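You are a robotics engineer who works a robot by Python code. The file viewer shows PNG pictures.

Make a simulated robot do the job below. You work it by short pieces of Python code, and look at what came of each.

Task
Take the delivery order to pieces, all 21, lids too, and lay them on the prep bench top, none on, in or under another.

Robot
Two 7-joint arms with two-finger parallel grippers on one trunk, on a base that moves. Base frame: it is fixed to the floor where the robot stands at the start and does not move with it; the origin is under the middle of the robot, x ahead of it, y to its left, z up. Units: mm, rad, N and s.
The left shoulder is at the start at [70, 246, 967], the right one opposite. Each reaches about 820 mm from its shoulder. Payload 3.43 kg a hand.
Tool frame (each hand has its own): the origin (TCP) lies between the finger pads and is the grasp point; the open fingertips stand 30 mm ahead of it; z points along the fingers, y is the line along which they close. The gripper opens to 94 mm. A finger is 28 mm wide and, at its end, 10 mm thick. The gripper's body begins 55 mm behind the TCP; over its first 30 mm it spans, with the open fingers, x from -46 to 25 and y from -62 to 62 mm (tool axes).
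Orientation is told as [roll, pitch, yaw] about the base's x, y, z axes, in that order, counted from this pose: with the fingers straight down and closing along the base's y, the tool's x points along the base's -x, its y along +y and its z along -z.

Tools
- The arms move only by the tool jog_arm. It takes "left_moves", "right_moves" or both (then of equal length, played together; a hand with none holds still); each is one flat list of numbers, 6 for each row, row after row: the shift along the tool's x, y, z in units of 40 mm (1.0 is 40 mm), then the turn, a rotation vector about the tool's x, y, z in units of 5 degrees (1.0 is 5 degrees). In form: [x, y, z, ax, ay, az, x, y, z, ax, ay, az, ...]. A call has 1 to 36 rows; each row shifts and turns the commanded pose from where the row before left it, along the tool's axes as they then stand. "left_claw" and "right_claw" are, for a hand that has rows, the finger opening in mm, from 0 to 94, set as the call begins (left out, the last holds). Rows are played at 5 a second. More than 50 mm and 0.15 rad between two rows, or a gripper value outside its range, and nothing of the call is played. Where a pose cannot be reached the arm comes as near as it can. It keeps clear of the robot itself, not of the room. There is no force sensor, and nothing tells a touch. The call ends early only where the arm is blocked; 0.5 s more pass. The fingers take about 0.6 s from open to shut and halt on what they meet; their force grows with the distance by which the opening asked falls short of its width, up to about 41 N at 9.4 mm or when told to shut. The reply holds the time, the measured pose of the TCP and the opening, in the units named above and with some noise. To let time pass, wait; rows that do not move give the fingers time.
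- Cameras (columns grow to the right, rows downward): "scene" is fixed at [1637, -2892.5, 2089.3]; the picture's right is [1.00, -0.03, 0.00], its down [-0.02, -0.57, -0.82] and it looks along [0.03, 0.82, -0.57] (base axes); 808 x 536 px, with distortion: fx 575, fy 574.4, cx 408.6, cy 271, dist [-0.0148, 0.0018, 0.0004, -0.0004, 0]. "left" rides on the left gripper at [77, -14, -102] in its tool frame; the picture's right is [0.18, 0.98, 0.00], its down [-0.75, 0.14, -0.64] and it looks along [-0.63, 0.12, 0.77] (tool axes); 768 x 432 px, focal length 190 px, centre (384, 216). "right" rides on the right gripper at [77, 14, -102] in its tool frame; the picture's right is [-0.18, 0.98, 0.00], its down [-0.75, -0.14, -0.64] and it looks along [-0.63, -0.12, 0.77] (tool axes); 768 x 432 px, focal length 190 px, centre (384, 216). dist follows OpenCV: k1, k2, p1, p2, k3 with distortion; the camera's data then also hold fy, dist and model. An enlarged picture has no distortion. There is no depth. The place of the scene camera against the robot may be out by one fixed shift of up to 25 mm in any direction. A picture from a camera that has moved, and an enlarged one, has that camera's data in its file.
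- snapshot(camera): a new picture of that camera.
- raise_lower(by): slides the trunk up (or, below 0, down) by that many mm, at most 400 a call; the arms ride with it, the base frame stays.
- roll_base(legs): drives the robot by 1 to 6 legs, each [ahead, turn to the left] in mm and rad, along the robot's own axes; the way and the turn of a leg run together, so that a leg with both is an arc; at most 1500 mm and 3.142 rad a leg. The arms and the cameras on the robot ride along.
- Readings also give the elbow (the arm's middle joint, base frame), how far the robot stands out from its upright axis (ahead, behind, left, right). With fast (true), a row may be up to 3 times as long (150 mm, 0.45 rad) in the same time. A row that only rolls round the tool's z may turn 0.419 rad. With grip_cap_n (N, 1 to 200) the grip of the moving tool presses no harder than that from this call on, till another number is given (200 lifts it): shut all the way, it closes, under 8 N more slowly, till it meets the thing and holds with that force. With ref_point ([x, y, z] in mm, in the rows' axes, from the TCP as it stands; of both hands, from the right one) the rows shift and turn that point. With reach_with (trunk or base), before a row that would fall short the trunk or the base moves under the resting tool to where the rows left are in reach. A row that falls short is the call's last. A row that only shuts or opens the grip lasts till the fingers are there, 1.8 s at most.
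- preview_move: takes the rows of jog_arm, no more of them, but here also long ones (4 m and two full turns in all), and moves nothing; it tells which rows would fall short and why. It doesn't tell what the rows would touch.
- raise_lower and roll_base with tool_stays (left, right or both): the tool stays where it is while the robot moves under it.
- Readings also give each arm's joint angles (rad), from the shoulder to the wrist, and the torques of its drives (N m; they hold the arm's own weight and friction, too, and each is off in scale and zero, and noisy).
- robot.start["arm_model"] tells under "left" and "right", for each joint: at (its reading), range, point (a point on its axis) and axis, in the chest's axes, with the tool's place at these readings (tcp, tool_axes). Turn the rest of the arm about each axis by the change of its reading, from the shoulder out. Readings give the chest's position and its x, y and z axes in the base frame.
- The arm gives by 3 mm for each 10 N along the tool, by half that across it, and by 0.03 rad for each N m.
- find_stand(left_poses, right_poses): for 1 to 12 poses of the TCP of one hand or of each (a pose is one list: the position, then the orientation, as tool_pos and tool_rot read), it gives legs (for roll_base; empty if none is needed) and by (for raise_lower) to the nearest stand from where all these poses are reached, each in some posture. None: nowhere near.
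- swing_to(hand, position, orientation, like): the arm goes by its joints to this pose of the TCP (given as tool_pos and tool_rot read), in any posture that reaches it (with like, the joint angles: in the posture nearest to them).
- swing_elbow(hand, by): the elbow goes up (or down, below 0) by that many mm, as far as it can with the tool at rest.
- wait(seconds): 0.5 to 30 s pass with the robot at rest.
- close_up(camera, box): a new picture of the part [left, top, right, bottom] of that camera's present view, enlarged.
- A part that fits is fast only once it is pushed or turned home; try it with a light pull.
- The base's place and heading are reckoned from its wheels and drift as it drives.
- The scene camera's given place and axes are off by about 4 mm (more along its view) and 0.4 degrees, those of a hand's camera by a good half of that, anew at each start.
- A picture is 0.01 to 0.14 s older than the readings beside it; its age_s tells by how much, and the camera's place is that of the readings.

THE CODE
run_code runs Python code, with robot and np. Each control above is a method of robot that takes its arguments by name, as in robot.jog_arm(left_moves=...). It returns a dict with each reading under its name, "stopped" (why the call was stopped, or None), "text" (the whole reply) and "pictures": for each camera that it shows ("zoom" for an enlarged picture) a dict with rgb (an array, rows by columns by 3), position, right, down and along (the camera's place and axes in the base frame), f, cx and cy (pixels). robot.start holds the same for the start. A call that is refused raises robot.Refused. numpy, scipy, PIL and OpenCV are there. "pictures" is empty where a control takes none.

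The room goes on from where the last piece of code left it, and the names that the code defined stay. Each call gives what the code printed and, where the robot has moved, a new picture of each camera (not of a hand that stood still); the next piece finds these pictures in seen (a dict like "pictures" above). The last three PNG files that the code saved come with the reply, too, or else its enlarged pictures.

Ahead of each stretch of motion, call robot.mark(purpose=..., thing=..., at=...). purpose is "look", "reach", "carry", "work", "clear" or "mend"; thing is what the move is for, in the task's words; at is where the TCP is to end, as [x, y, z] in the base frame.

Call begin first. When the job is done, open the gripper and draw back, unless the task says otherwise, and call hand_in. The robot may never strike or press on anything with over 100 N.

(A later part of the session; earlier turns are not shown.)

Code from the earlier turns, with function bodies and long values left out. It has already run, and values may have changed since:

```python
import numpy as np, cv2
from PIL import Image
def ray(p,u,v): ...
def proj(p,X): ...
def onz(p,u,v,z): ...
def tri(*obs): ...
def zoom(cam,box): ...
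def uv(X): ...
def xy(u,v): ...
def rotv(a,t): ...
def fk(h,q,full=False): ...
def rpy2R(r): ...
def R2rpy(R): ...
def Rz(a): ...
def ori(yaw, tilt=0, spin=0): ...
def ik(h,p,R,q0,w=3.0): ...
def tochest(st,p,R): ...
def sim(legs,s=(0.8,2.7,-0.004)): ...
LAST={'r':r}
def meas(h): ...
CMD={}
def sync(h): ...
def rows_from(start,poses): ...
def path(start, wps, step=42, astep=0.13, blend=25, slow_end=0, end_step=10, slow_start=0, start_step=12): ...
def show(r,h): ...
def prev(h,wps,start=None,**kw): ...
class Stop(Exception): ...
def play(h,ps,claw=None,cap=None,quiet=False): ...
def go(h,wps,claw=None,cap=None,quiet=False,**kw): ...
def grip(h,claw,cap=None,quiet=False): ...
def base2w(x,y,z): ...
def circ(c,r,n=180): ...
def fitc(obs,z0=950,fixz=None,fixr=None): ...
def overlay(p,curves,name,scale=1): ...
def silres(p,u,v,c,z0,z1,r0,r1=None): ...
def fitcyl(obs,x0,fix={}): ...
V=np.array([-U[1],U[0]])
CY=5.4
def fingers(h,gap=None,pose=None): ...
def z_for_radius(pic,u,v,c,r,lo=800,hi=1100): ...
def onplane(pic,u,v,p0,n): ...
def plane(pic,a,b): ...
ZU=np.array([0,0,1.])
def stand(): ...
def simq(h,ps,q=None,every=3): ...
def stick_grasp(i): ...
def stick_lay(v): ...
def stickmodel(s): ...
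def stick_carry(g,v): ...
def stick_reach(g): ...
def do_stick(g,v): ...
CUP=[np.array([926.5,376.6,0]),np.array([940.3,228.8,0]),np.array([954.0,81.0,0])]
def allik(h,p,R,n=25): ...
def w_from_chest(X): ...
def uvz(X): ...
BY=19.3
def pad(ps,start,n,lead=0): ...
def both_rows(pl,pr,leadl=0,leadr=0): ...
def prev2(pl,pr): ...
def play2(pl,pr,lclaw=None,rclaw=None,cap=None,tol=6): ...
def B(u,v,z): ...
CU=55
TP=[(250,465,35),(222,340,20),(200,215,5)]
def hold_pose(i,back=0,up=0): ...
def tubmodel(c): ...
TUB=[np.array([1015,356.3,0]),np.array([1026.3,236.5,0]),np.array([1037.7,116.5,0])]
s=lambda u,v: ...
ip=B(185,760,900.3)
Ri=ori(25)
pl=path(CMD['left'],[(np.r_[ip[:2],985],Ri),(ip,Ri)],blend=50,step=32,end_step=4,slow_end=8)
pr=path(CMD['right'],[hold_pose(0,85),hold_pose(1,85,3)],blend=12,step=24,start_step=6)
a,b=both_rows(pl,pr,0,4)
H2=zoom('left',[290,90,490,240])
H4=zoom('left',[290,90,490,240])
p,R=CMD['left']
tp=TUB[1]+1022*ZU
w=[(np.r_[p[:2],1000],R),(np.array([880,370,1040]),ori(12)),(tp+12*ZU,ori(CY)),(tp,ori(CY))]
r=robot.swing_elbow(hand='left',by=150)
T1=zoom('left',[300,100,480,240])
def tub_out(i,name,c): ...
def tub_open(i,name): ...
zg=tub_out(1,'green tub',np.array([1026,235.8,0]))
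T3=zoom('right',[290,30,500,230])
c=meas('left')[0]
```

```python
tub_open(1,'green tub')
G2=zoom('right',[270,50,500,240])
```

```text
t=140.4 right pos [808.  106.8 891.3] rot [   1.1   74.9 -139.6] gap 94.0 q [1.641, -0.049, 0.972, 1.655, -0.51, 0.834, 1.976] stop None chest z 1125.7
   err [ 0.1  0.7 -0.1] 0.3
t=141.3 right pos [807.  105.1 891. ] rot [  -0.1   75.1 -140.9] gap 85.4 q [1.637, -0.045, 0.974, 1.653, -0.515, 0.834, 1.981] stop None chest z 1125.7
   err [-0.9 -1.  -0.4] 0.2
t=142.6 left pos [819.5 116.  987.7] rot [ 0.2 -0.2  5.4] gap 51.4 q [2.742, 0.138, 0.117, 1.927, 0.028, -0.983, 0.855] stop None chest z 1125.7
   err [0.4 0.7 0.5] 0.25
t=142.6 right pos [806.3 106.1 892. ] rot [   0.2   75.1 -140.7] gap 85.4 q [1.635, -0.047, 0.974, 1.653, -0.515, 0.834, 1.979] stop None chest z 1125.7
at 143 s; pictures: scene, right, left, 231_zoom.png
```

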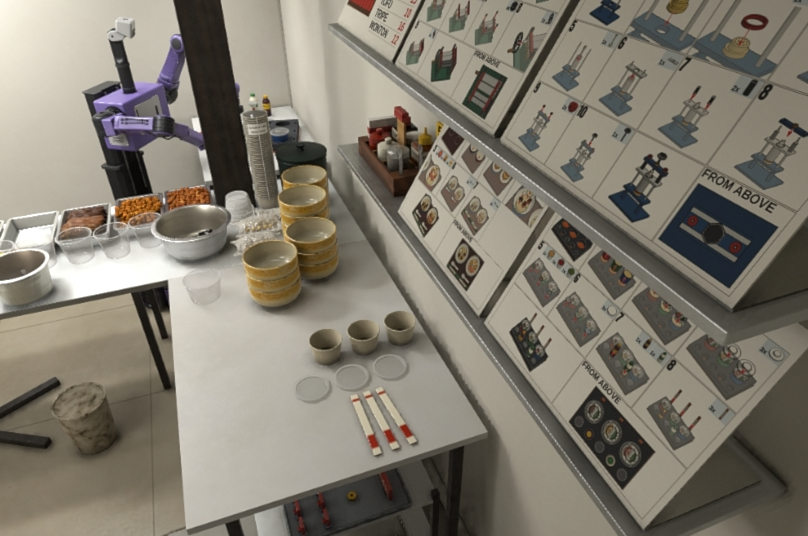

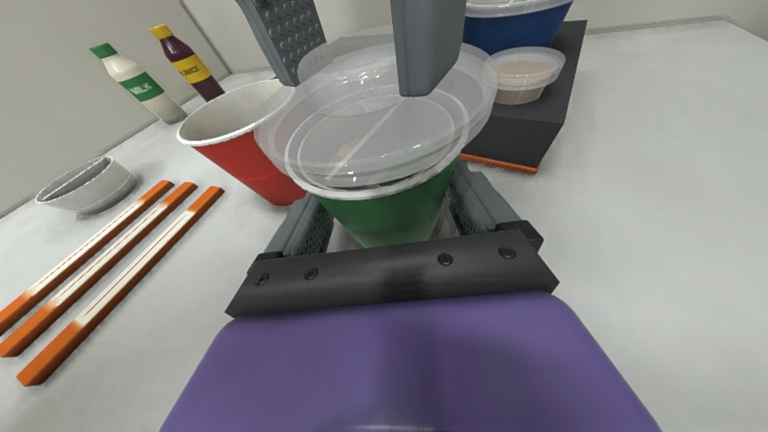

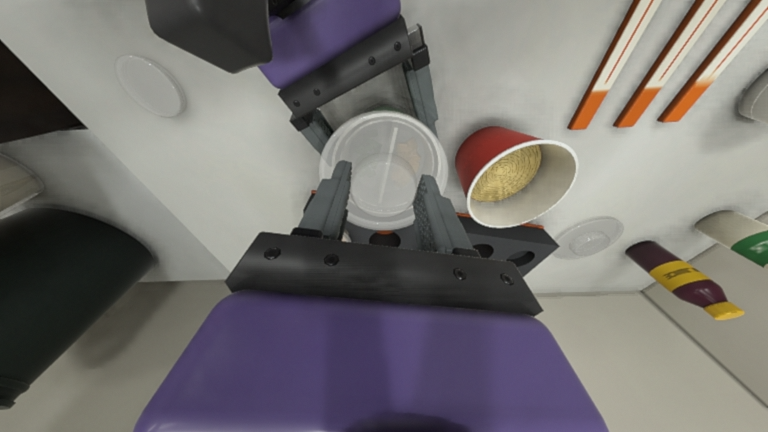

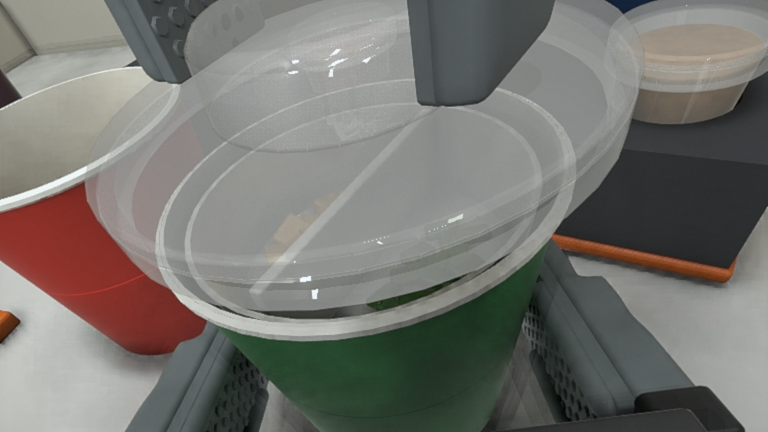

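```python
def lid_away(i,name,u,v,zg,yaw=18):
    p,R=CMD['left'];lp=B(u,v,zg-88.8);Rl=ori(yaw)
    robot.mark(purpose='carry',thing=name+' lid',at=lp.tolist())
    go('left',[(np.r_[p[:2],1015],R),(np.r_[lp[:2],1005],Rl),(lp,Rl)],blend=22,step=40,end_step=5,slow_end=8)
    robot.mark(purpose='clear',thing=name+' lid',at=(lp+90*ZU).tolist())
    grip('left',64)
    pic=robot.snapshot(camera='left')['pictures']['left']
    tp=B(TP[i][0],TP[i][1],1000)
    robot.mark(purpose='reach',thing='insert of the '+name,at=B(TP[i][0],TP[i][1],950).tolist())
    go('left',[(np.r_[lp[:2],1005],Rl),(tp+12*ZU,ori(CY)),(tp,ori(CY))],blend=35)
    return pic
K1=lid_away(1,'green tub',300,752,zg)
I2=zoom('left',[300,90,480,230]);overlay(K1,[],'a.png');overlay(I2,fingers('left'),'b.png',1.5)
```

```text
t=146.6 left pos [758.6 532.5 893.6] rot [-0.1  0.1 17.7] gap 51.4 q [2.588, 0.473, -0.934, 1.801, 0.515, -0.789, -0.443] stop None chest z 1127.0
   err [2.  2.6 1.4] 0.31
t=147.2 left pos [757.5 531.  892.2] rot [ 0.  -0.2 17.8] gap 64.4 q [2.592, 0.475, -0.932, 1.81, 0.513, -0.77, -0.452] stop None chest z 1126.3
   err [0.9 1.1 0. ] 0.29
t=150.8 left pos [818.3 113.8 999.7] rot [-0.2  0.1  5.5] gap 64.4 q [2.775, -0.187, -0.068, 1.92, 0.538, -1.028, 0.49] stop None chest z 1126.3
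   err [-0.8 -1.5 -0.3] 0.23
at 151 s; pictures: scene, left, a.png, b.png
```

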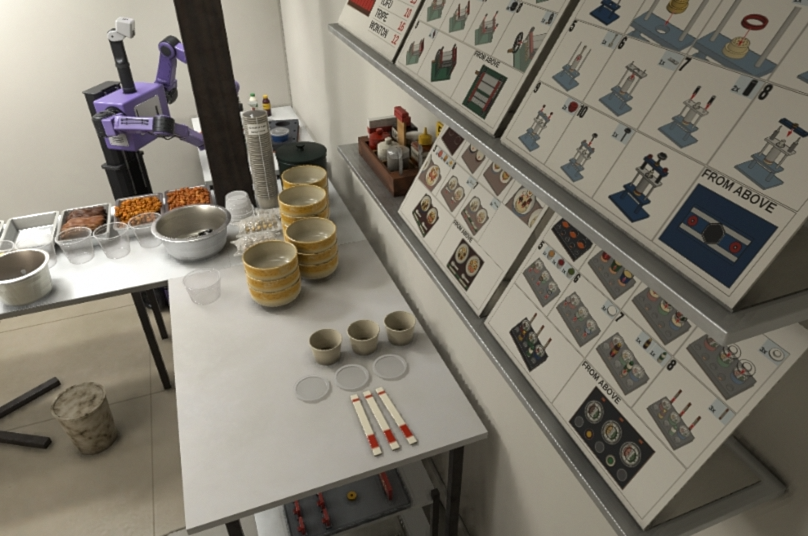

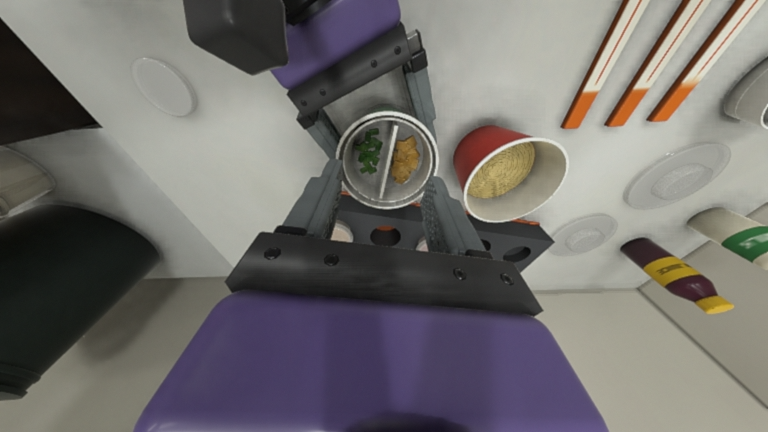

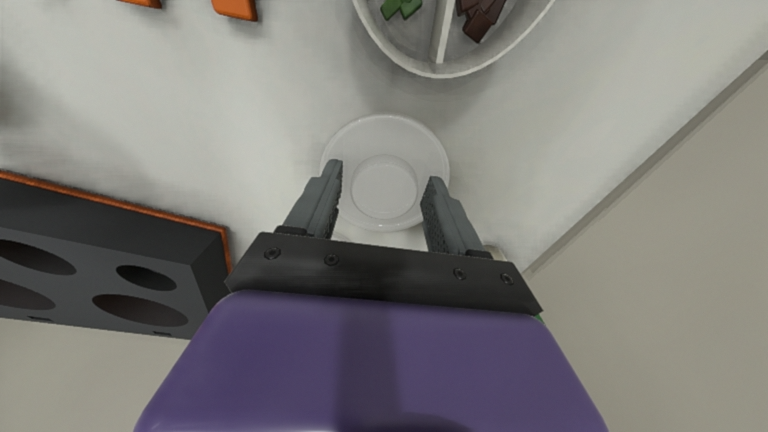

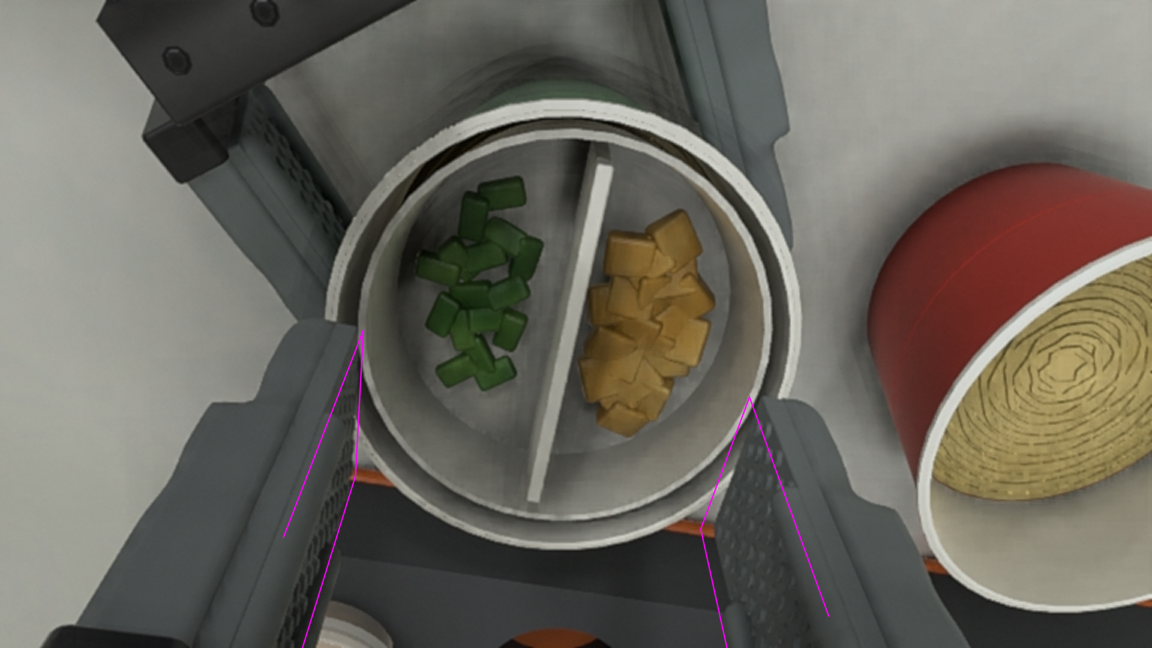

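```python
def insert_out(name,g,u,v,yaw,rw):
    R=ori(5.2)
    robot.mark(purpose='reach',thing='insert of the '+name,at=g.tolist())
    go('left',[(g,R)],claw=20,step=14,start_step=5,slow_start=14,end_step=6)
    grip('left',0,cap=20);zi=meas('left')[0][2]
    assert 0.5<LAST['r']['left_finger_gap']<6
    ip=B(u,v,zi-45.8);Ri=ori(yaw)
    robot.mark(purpose='carry',thing='insert of the '+name,at=ip.tolist())
    go('left',[(g+62*ZU,R)],step=16,start_step=5,slow_start=8,end_step=14)
    chk=robot.snapshot(camera='right')['pictures']['right']
    pl=path(CMD['left'],[(np.r_[ip[:2],1015],Ri),(ip,Ri)],blend=45,step=34,end_step=4,slow_end=8)
    pr=path(CMD['right'],rw,blend=12,step=24,start_step=6)
    a,b=both_rows(pl,pr,0,4);t=prev2(a,b);print(t);assert t[0].startswith('every')
    play2(a,b,rclaw=94)
    print('elbow',uvz(LAST['r']['left_elbow']))
    robot.mark(purpose='clear',thing='insert of the '+name,at=(ip+90*ZU).tolist())
    grip('left',20)
    return chk
chk=insert_out('green tub',np.array([820.8,116.2,950]),178,872,28,[hold_pose(1,85),hold_pose(2,85,3)])
overlay(chk,[],'a.png')
```

```text
t=153.0 left pos [820.8 117.9 950.9] rot [-0.1  0.1  5.2] gap 20.3 q [2.665, -0.175, -0.07, 1.939, 0.51, -0.871, 0.417] stop None chest z 1126.3
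   err [0.  1.7 0.9] 0.14
t=153.9 left pos [821.  118.  950.7] rot [-0.1  0.1  5.2] gap 2.3 q [2.663, -0.175, -0.07, 1.939, 0.51, -0.871, 0.417] stop None chest z 1126.3
   err [0.2 1.8 0.7] 0.14
t=155.6 left pos [ 820.4  116.6 1013.5] rot [0.  0.1 5.2] gap 2.6 q [2.796, -0.173, -0.073, 1.908, 0.527, -1.066, 0.504] stop None chest z 1126.3
   err [-0.4  0.4  1.5] 0.07
('every row is in reach', 23)
t=160.6 left uvz [179.5 874.1 906.1] err [0.7 2.5 1.2] 0.22 gap 2.6 q [2.64, 0.51, -1.38, 1.95, 0.86, -0.83, -0.92]
t=160.6 right uvz [101.8 206.8 915.3] err [-2.  -0.5 -1.1] 0.06 gap 93.7 q [1.82, 0.34, 0.83, 2.17, -0.61, 1.23, 1.87]
elbow [  93.4  651.3 1332.9]
t=161.1 left pos [603.4 604.1 904. ] rot [-0.1  0.1 27.8] gap 20.6 q [2.642, 0.511, -1.382, 1.953, 0.86, -0.826, -0.925] stop None chest z 1126.4
   err [ 1.6  1.3 -0.9] 0.25
at 161 s; pictures: scene, right, left, a.png
```

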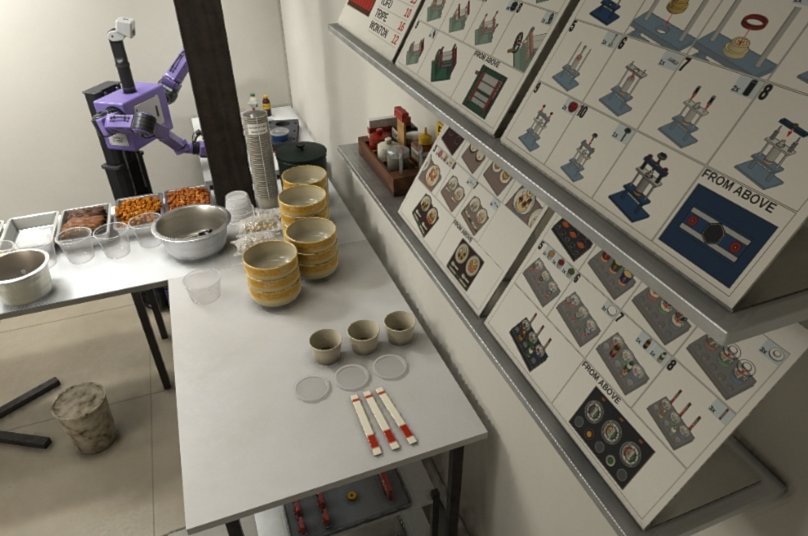

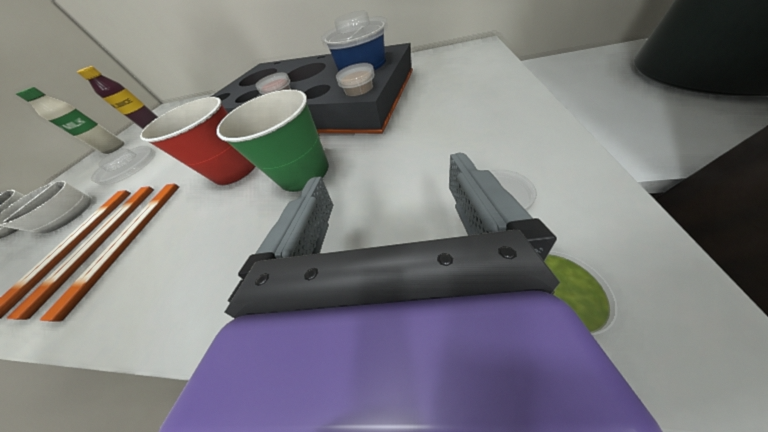

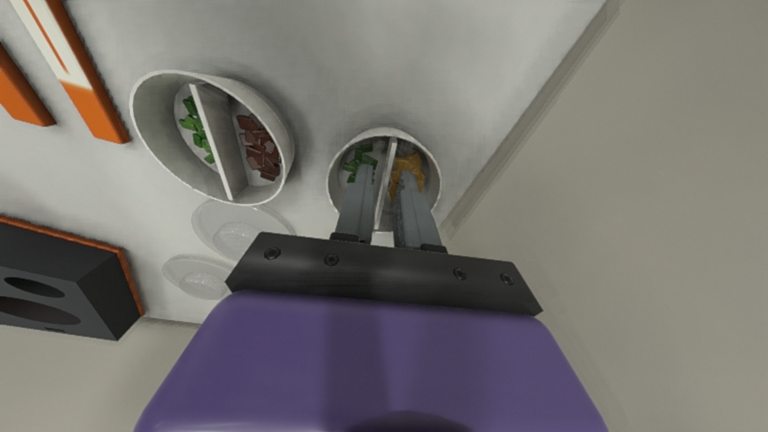

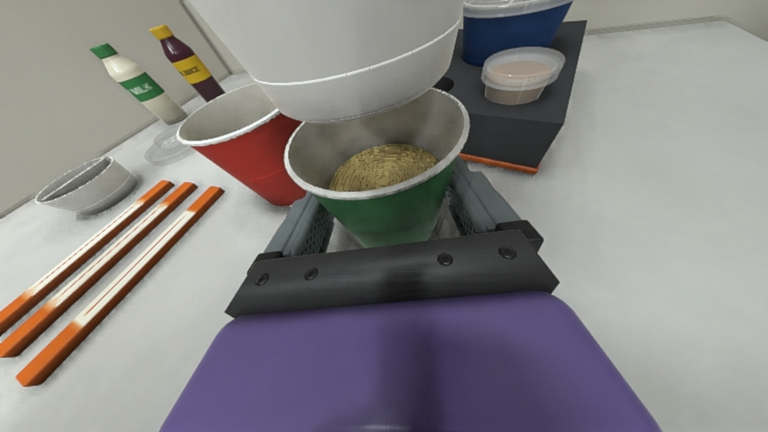

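```python
pr_=seen['right']
print('cup rim',[uvz(onz(pr_,u,v,887)) for u,v in[(616,305),(590,265),(600,334)]])
p,R=CMD['left'];tp=TUB[2]+1015*ZU
w=[(np.r_[p[:2],1010],R),(np.array([860,300,1040]),ori(12)),(tp+[-15,0,15],ori(CY)),(tp,ori(CY))]
t3=B(TP[2][0],TP[2][1],973)
print(prev('left',w+[(TUB[2]+981*ZU,ori(CY)),(TUB[2]+1032*ZU,ori(CY)),(TUB[2]+[-18,0,1060],ori(CY)),(np.r_[t3[:2],1055],ori(CY))],blend=5))
robot.mark(purpose='reach',thing='blue tub lid',at=(TUB[2]+982*ZU).tolist())
go('left',w,blend=35,start_step=8,slow_start=10)
T1=zoom('left',[300,100,480,240]);overlay(T1,tubmodel(TUB[2])+fingers('left'),'a.png',1.5)
```

```text
cup rim [array([ 50.1,  86.5, 887. ]), array([ 72. ,  87.5, 887. ]), array([ 36.6, 100.6, 887. ])]
('every row is in reach', 28)
t=166.1 left pos [1037.6  117.9 1016.4] rot [-0.2 -0.1  5.3] gap 20.6 q [1.955, -0.035, -0.438, 0.522, 0.977, -1.782, 0.752] stop None chest z 1126.5
   err [-0.1  1.4  1.4] 0.27
at 166 s; pictures: scene, left, a.png
```

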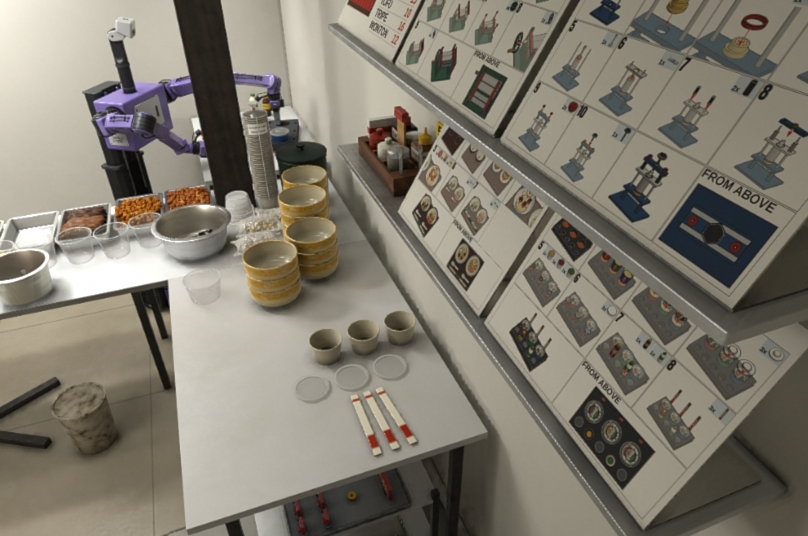

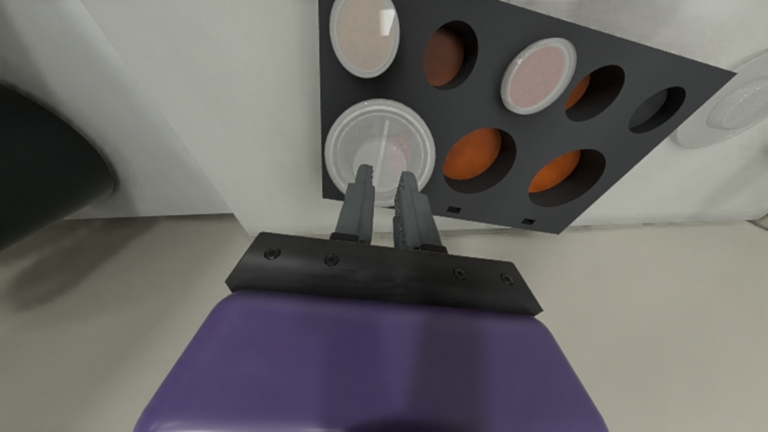

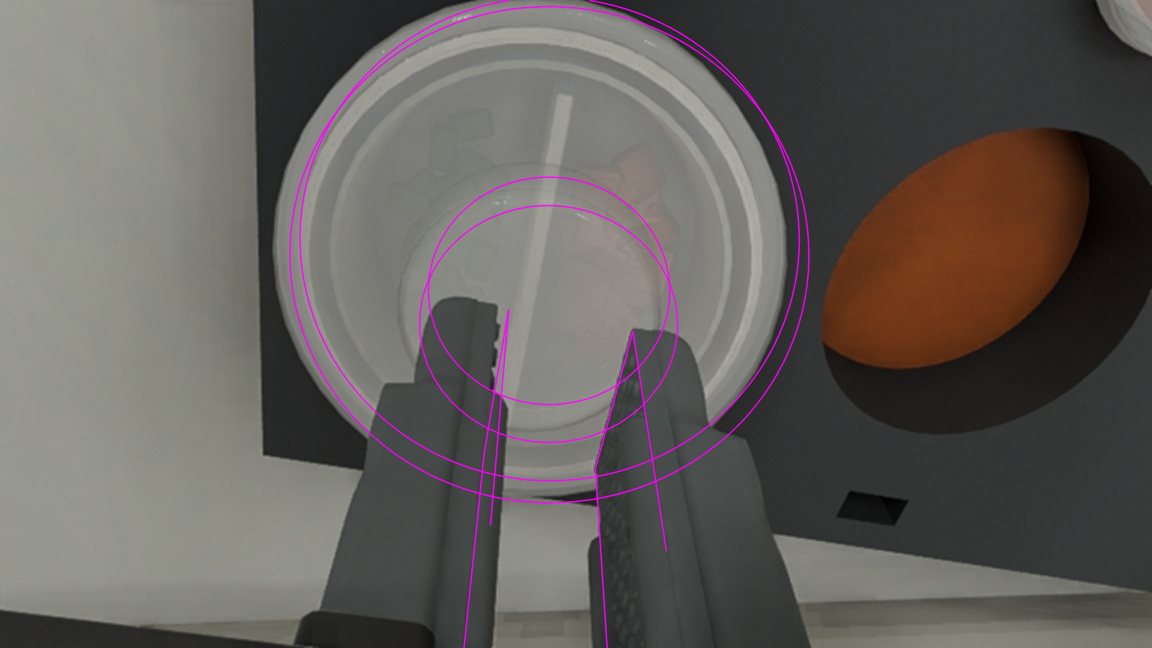

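```python
c=np.array([1037.2,114.3,0]);R=ori(CY);g=c+981*ZU
robot.mark(purpose='reach',thing='blue tub lid',at=g.tolist())
go('left',[(g,R)],claw=70,step=12,start_step=3,slow_start=8,end_step=6)
grip('left',25,cap=30);zg=meas('left')[0][2]
assert 49<LAST['r']['left_finger_gap']<54
tp=B(TP[2][0],TP[2][1],zg-8.3)
robot.mark(purpose='carry',thing='blue tub',at=tp.tolist())
w=[(c+1034*ZU,R),(c+[-14,0,1060],R),(np.r_[tp[:2],1058],R),(tp,R)]
t=prev('left',w,blend=12,step=26,start_step=5,slow_start=10,end_step=4,slow_end=6);print(t);assert t[0].startswith('every')
go('left',w,blend=12,step=26,start_step=5,slow_start=10,end_step=4,slow_end=6)
T3=zoom('right',[290,30,500,230]);c=meas('left')[0]
overlay(T3,[circ([c[0],c[1],z],r) for z,r in[(850.5,39),(890.5,43),(931.5,52)]]+fingers('right'),'a.png',1.5)
```

```text
t=167.8 left pos [1036.5  113.5  983.8] rot [-0.3 -0.1  5.3] gap 69.8 q [1.93, -0.058, -0.445, 0.585, 0.953, -1.676, 0.695] stop None chest z 1126.5
   err [-0.7 -0.8  2.8] 0.37
t=169.1 left pos [1036.3  113.4  983.5] rot [-0.2 -0.1  5.3] gap 51.0 q [1.93, -0.058, -0.445, 0.585, 0.951, -1.676, 0.695] stop None chest z 1126.5
   err [-0.9 -0.9  2.5] 0.27
('every row is in reach', 19)
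t=173.5 left pos [839.1  -9.1 976.4] rot [-0.2 -0.1  5.3] gap 51.0 q [2.557, -0.176, 0.204, 1.616, 0.332, -1.07, 0.909] stop None chest z 1125.9
   err [-0.6  0.9  1.2] 0.27
at 174 s; pictures: scene, left, a.png
```

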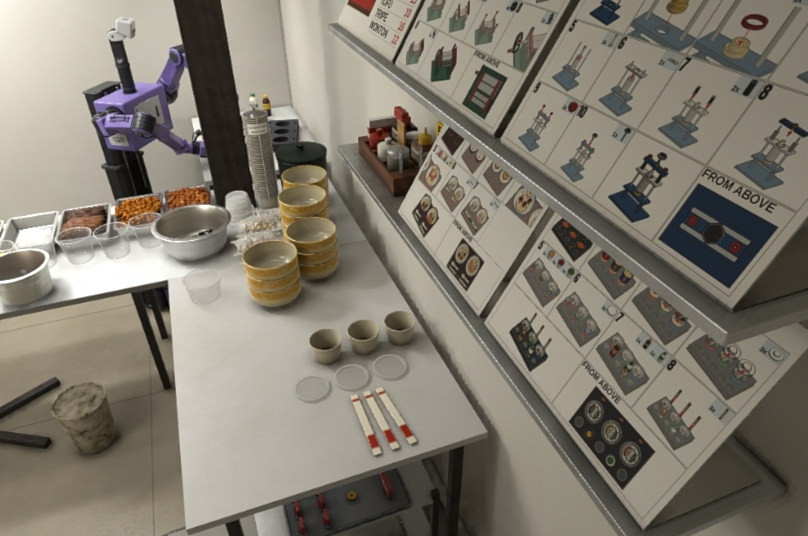

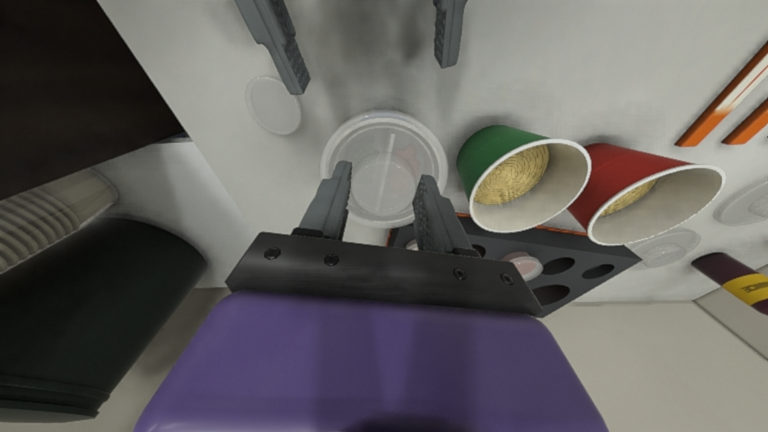

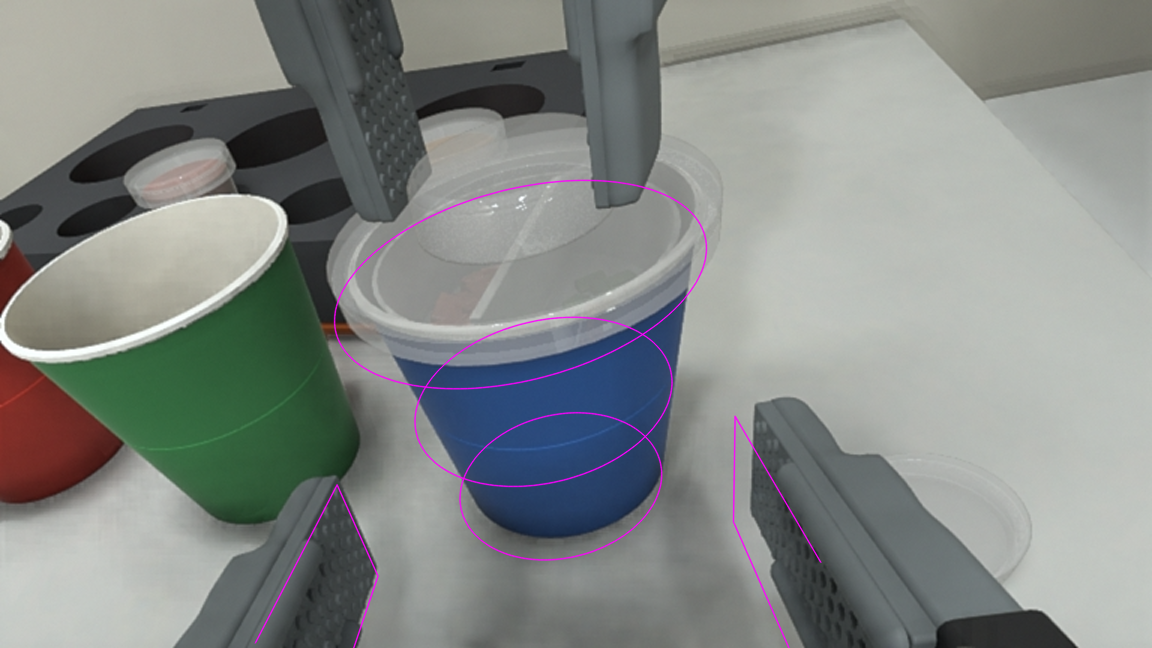

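```python
TP[2]=(200.5,216.5,5)
tub_open(2,'blue tub')
G2=zoom('right',[270,50,500,240])
```

```text
t=175.0 right pos [826.8 -14.1 891.4] rot [   0.    75.1 -155.7] gap 93.7 q [1.705, 0.175, 0.897, 1.826, -0.52, 1.042, 1.937] stop None chest z 1125.9
   err [0.3 0.3 0. ] 0.06
t=176.1 right pos [826.7 -14.5 891. ] rot [  -0.3   75.2 -156.2] gap 86.1 q [1.702, 0.175, 0.897, 1.824, -0.525, 1.047, 1.937] stop None chest z 1125.9
   err [ 0.2 -0.1 -0.4] 0.28
t=177.5 left pos [838.7  -8.2 992.3] rot [-0.3 -0.1  5.4] gap 51.0 q [2.585, -0.171, 0.208, 1.609, 0.344, -1.112, 0.925] stop None chest z 1125.9
   err [-1.   1.8  2.1] 0.29
t=177.5 right pos [825.8 -13.1 891.2] rot [   0.2   75.2 -155.5] gap 86.1 q [1.702, 0.173, 0.895, 1.824, -0.525, 1.047, 1.936] stop None chest z 1125.9
at 178 s; pictures: scene, right, left, 260_zoom.png
```

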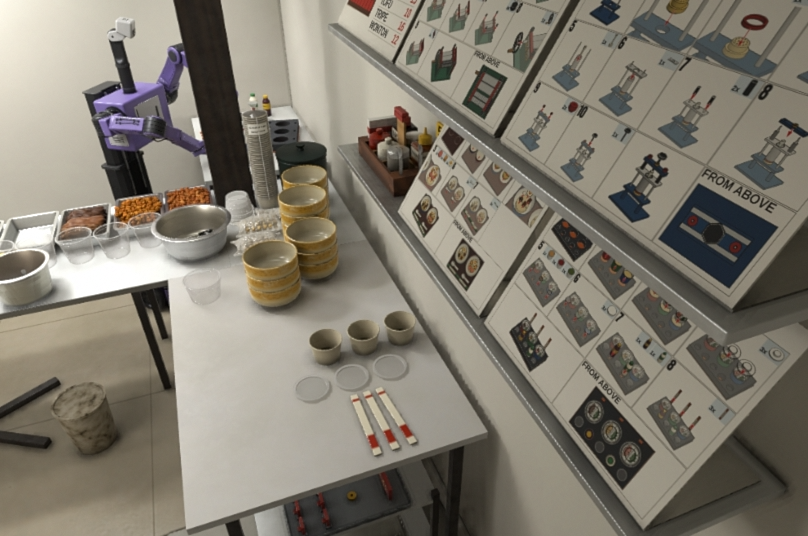

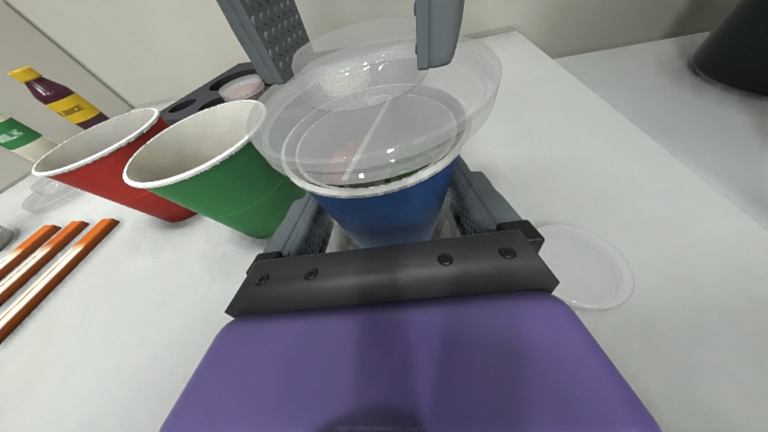

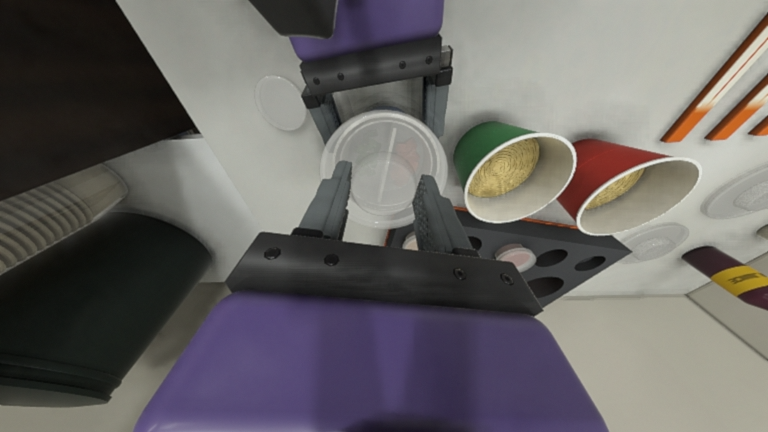

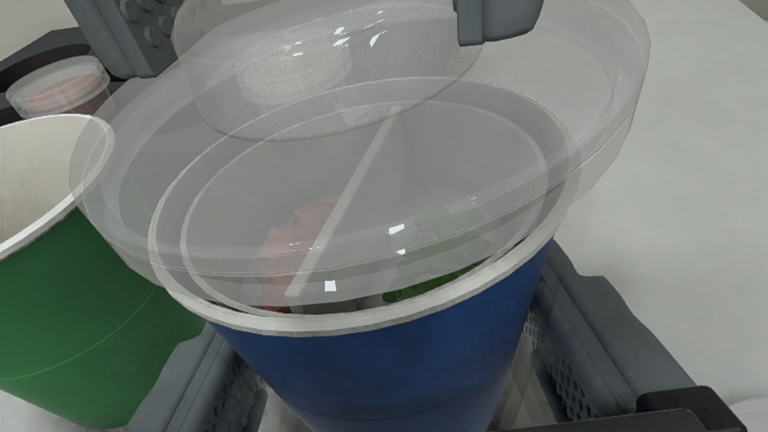

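```python
K1=lid_away(2,'blue tub',298,622,zg,yaw=12)
I2=zoom('left',[300,90,480,230]);overlay(K1,[],'a.png');overlay(I2,fingers('left'),'b.png',1.5)
```

```text
t=181.3 left pos [799.6 407.  895.5] rot [-0.1 -0.1 11.9] gap 51.0 q [2.662, 0.379, -0.621, 1.951, 0.187, -0.679, -0.056] stop None chest z 1126.5
   err [1.9 0.5 0.8] 0.21
t=181.8 left pos [800.6 407.9 895.6] rot [-0.1 -0.1 11.9] gap 63.9 q [2.658, 0.38, -0.621, 1.951, 0.187, -0.675, -0.058] stop None chest z 1126.4
   err [2.9 1.4 0.9] 0.21
t=185.3 left pos [ 839.9   -9.  1001.6] rot [-0.2  0.1  5.4] gap 63.9 q [2.601, -0.18, 0.199, 1.602, 0.374, -1.14, 0.916] stop None chest z 1125.9
   err [ 0.2 -0.6  1.6] 0.21
at 185 s; pictures: scene, left, a.png, b.png
```

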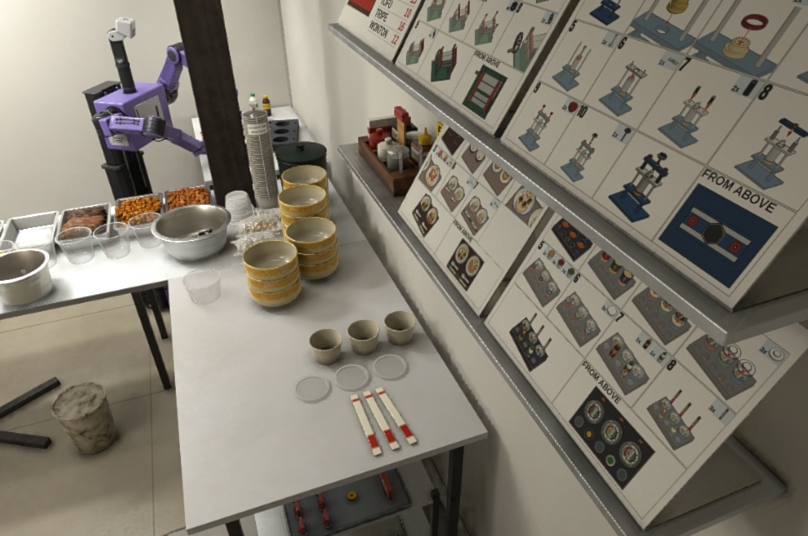

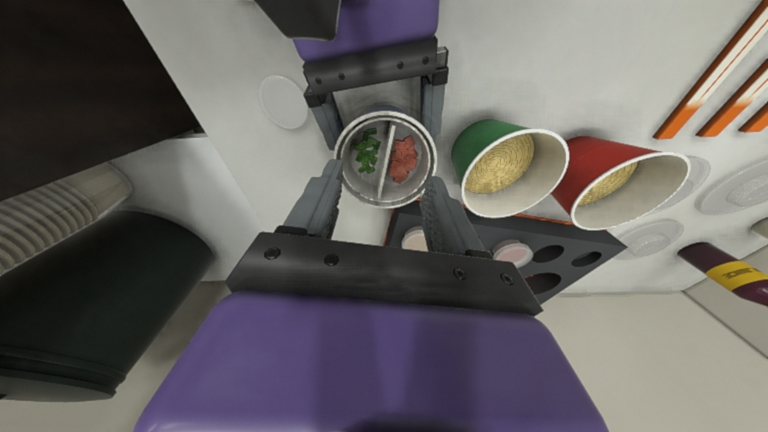

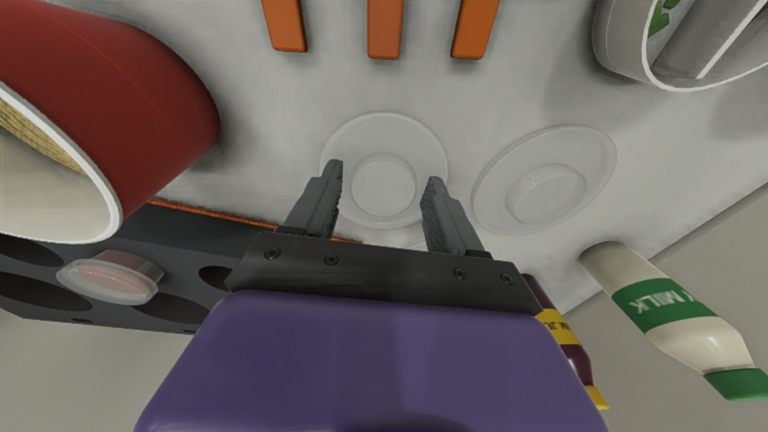

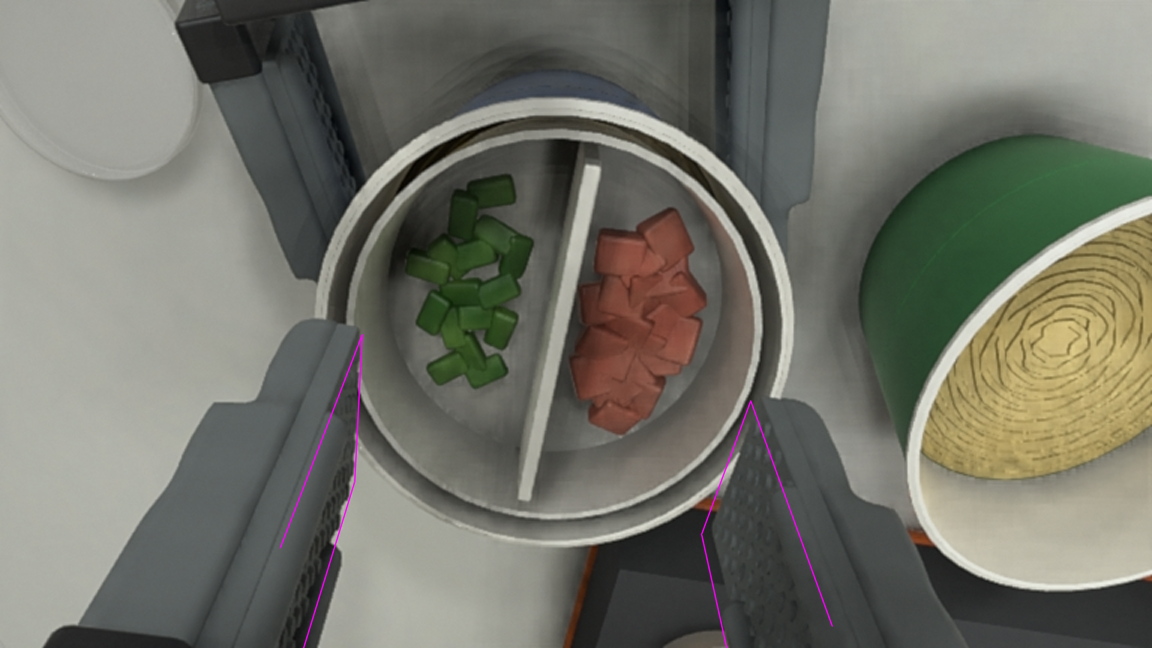

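```python
hp=hold_pose(2,85,3);hp=(hp[0]+np.r_[8*V,0],hp[1])
chk=insert_out('blue tub',np.array([842,-9.0,949.5]),128,456,0,[hold_pose(2,60),hp])
overlay(chk,[],'a.png')
```

```text
t=187.1 left pos [840.9 -10.3 950.8] rot [-0.2  0.1  5.3] gap 20.2 q [2.501, -0.202, 0.182, 1.611, 0.337, -1.007, 0.866] stop None chest z 1125.9
   err [-1.1 -1.3  1.3] 0.19
t=188.3 left pos [840.5 -10.  950.5] rot [-0.1  0.1  5.3] gap 2.2 q [2.501, -0.202, 0.182, 1.613, 0.337, -1.007, 0.867] stop None chest z 1125.9
   err [-1.5 -1.   1. ] 0.15
t=190.0 left pos [ 841.5   -8.  1012.3] rot [-0.1  0.1  5.3] gap 2.6 q [2.611, -0.175, 0.199, 1.583, 0.38, -1.178, 0.927] stop None chest z 1125.9
   err [-0.5  1.   0.8] 0.15
('every row is in reach', 14)
t=193.3 left uvz [128.7 456.2 906. ] err [0.6 0.4 1.3] 0.21 gap 2.6 q [2.6, 1.41, 0.41, 2.48, -1.1, -1.65, 1.77]
t=193.3 right uvz [104.  216.8 916.1] err [-0.5  0.6 -0.3] 0.36 gap 94.0 q [1.82, 0.32, 0.85, 2.17, -0.59, 1.25, 1.84]
elbow [ 112.   788.1 1159.8]
t=193.9 left pos [692.8 194.  905.8] rot [ 0.  -0.1 -0.3] gap 20.6 q [2.599, 1.414, 0.41, 2.484, -1.103, -1.651, 1.768] stop None chest z 1124.0
   err [0.7 0.3 1.1] 0.31
at 194 s; pictures: scene, right, left, a.png
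```

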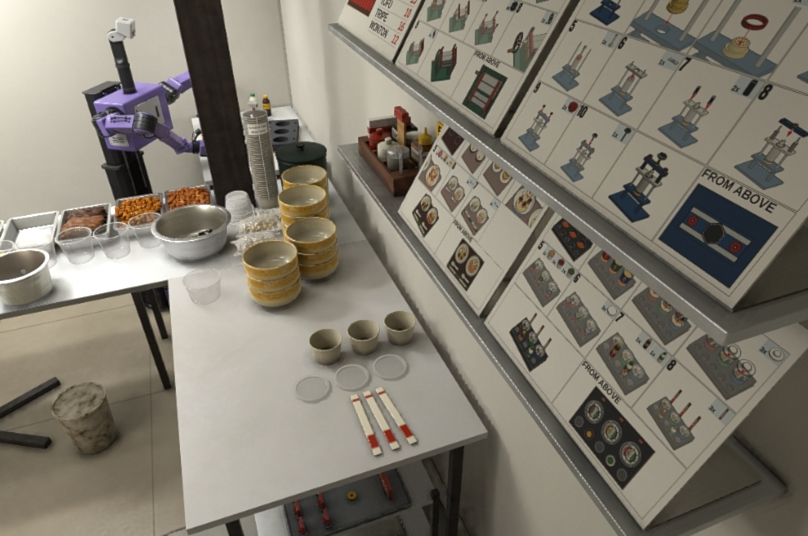

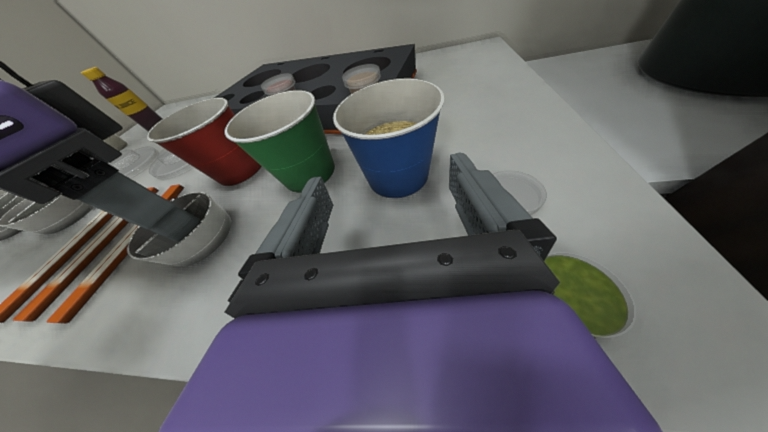

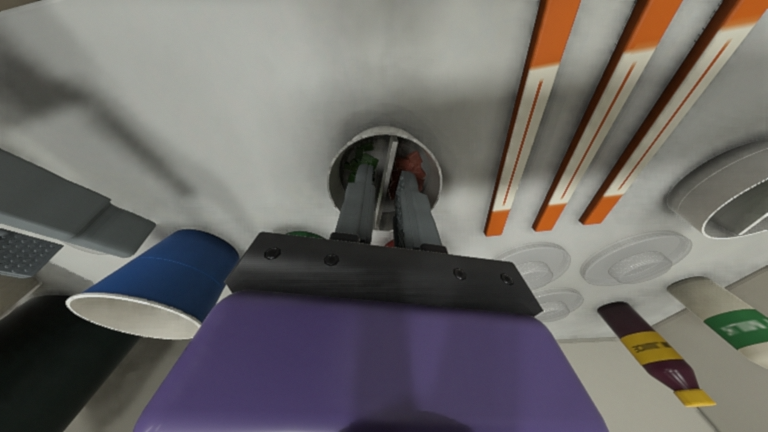

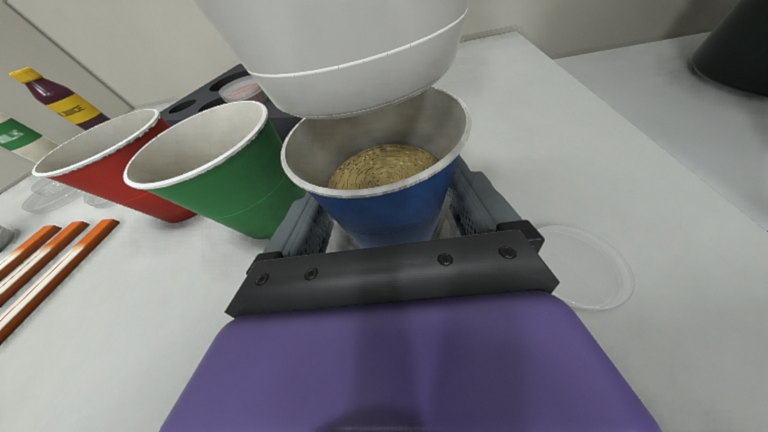

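```python
v2=203;RH=ori(BY,89,180)
p,R=CMD['left'];tp=CUP[2]+985*ZU
robot.mark(purpose='reach',thing='sauce cup lid',at=(CUP[2]+943*ZU).tolist())
pl=path(CMD['left'],[(np.r_[p[:2],1005],R),(tp+25*ZU,ori(CY)),(tp,ori(CY))],blend=25,start_step=8,slow_start=10)
pr=path(CMD['right'],[(B(25,212,908),ori(BY,83,180)),(B(-15,v2,867),RH)],blend=15,step=20,end_step=5)
a,b=both_rows(pl,pr,0,2);t=prev2(a,b);print(t);assert t[0].startswith('every')
play2(a,b,rclaw=62)
L9=zoom('left',[310,100,460,220]);overlay(L9,[circ(CUP[2]+z*ZU,26.3) for z in(912,920.5)]+fingers('left'),'a.png',1.5)
```

```text
('every row is in reach', 13)
t=197.0 left uvz [338.2 263.6 986.2] err [0.1 0.6 1.2] 0.35 gap 20.6 q [2.06, 0.53, 0.89, 1.23, -0.54, -1.62, 1.35]
t=197.0 right uvz [-16.5 203.  865.6] err [-1.4 -0.5 -1.4] 0.3 gap 62.2 q [1.54, 0.36, 0.56, 2.29, -1.42, 1.97, 1.6]
at 197 s; pictures: scene, right, left, a.png
```

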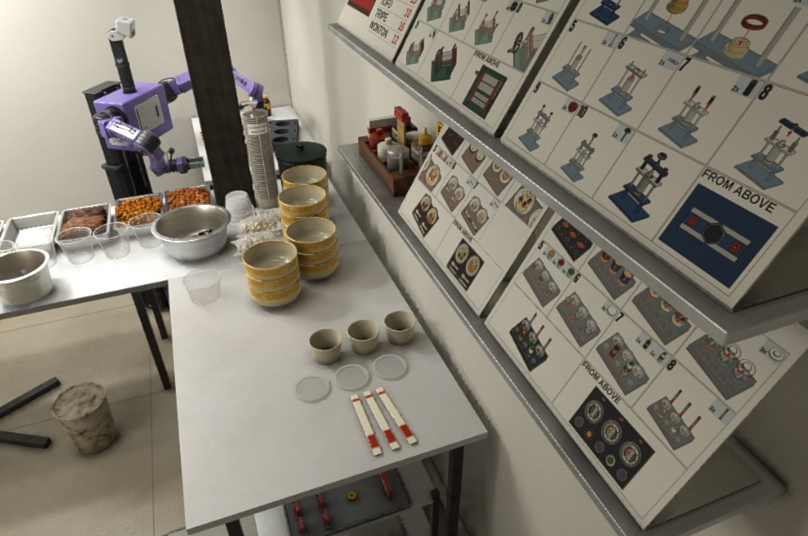

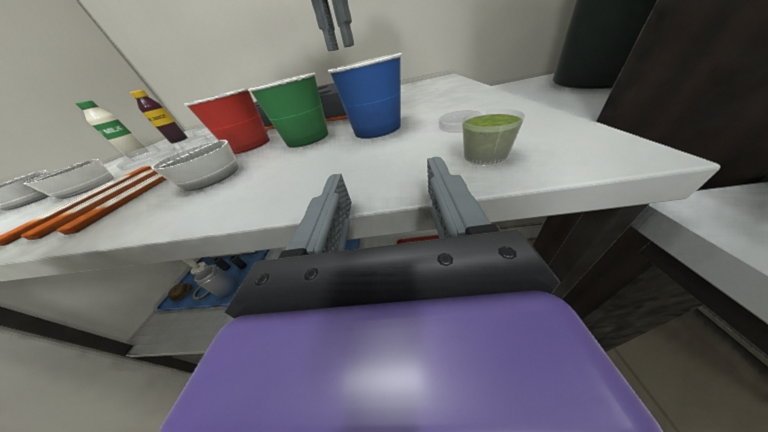

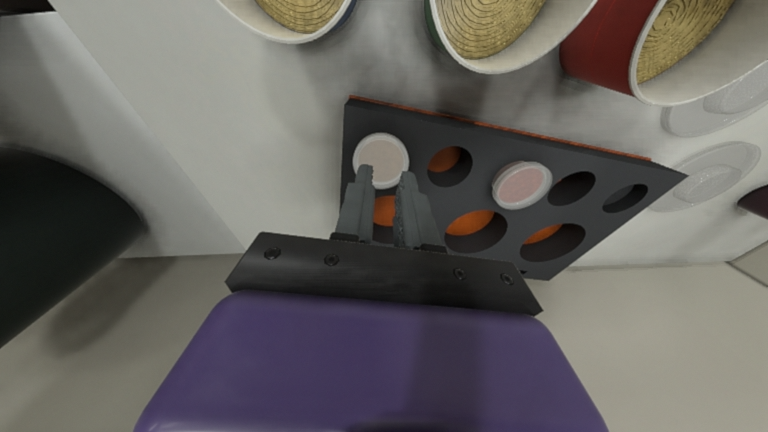

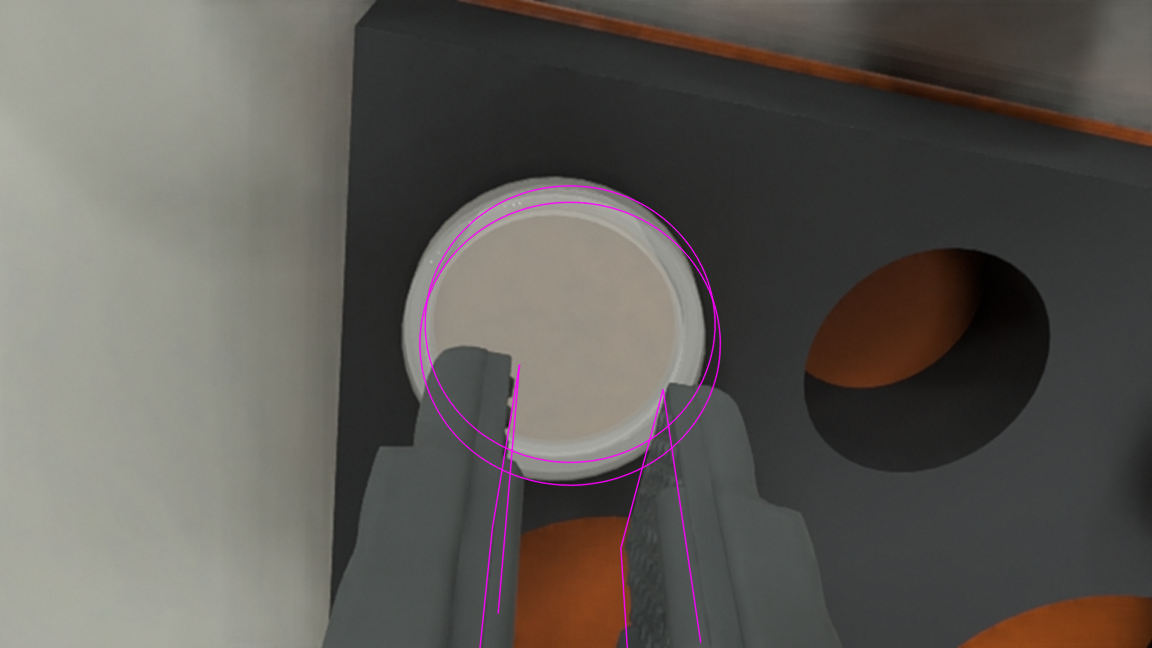

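```python
def cup_bring(c,v):
    R=ori(CY);g=c+942*ZU
    robot.mark(purpose='reach',thing='sauce cup lid',at=g.tolist())
    go('left',[(g,R)],claw=70,step=13,start_step=4,slow_start=8,end_step=6)
    grip('left',35,cap=22);zg=meas('left')[0][2]
    assert 50<LAST['r']['left_finger_gap']<55
    tp=B(CU,v,zg-27.8)
    robot.mark(purpose='carry',thing='sauce cup',at=tp.tolist())
    go('left',[(c+1025*ZU,R),(np.r_[tp[:2],1022],R),(tp,R)],blend=22,step=34,start_step=6,slow_start=8,end_step=5,slow_end=6)
    assert 50<LAST['r']['left_finger_gap']<55
    lu=uv(meas('left')[0]);print('left at',lu,meas('left')[0][2]-zg)
    hp=B(CU-12,(lu[1]+v)/2,866)
    robot.mark(purpose='reach',thing='sauce cup',at=hp.tolist())
    go('right',[(hp,RH)],step=18,end_step=6)
    grip('right',20,cap=25)
    print('dz',meas('left')[0][2]-meas('right')[0][2]-(zg-943))
    return zg
zg=cup_bring(np.array([954.2,79.5,0]),v2)
G1=zoom('right',[310,110,460,240])
```

```text
t=198.8 left pos [952.6  78.4 944.1] rot [ 0.1 -0.2  5. ] gap 70.3 q [1.991, 0.532, 0.883, 1.246, -0.62, -1.522, 1.332] stop None chest z 1126.5
   err [-1.6 -1.1  2.1] 0.48
t=200.1 left pos [955.2  78.3 943.3] rot [ 0.1 -0.1  5. ] gap 51.9 q [1.99, 0.531, 0.883, 1.243, -0.618, -1.522, 1.33] stop None chest z 1126.5
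   err [ 1.  -1.2  1.3] 0.43
t=204.1 left pos [705.8 -69.3 916.7] rot [ 0.1 -0.2  5. ] gap 51.9 q [2.189, 0.25, 0.916, 1.908, -0.754, -1.164, 1.997] stop None chest z 1126.2
   err [-1.  -0.1  1.2] 0.48
left at [ 54.  203.3] -26.59999999999991
t=205.3 right pos [695.5 -72.4 865.7] rot [  11.5   89.  -149.4] gap 62.2 q [1.583, 0.271, 0.648, 2.149, -1.22, 1.817, 1.737] stop None chest z 1126.2
   err [ 0.1  0.7 -0.3] 0.24
t=206.8 right pos [696.  -72.9 866.1] rot [  10.4   88.9 -150.5] gap 42.1 q [1.587, 0.271, 0.648, 2.15, -1.218, 1.815, 1.738] stop None chest z 1126.2
   err [0.6 0.2 0.1] 0.34
dz 50.700000000000045
at 207 s; pictures: scene, right, left, 285_zoom.png
```

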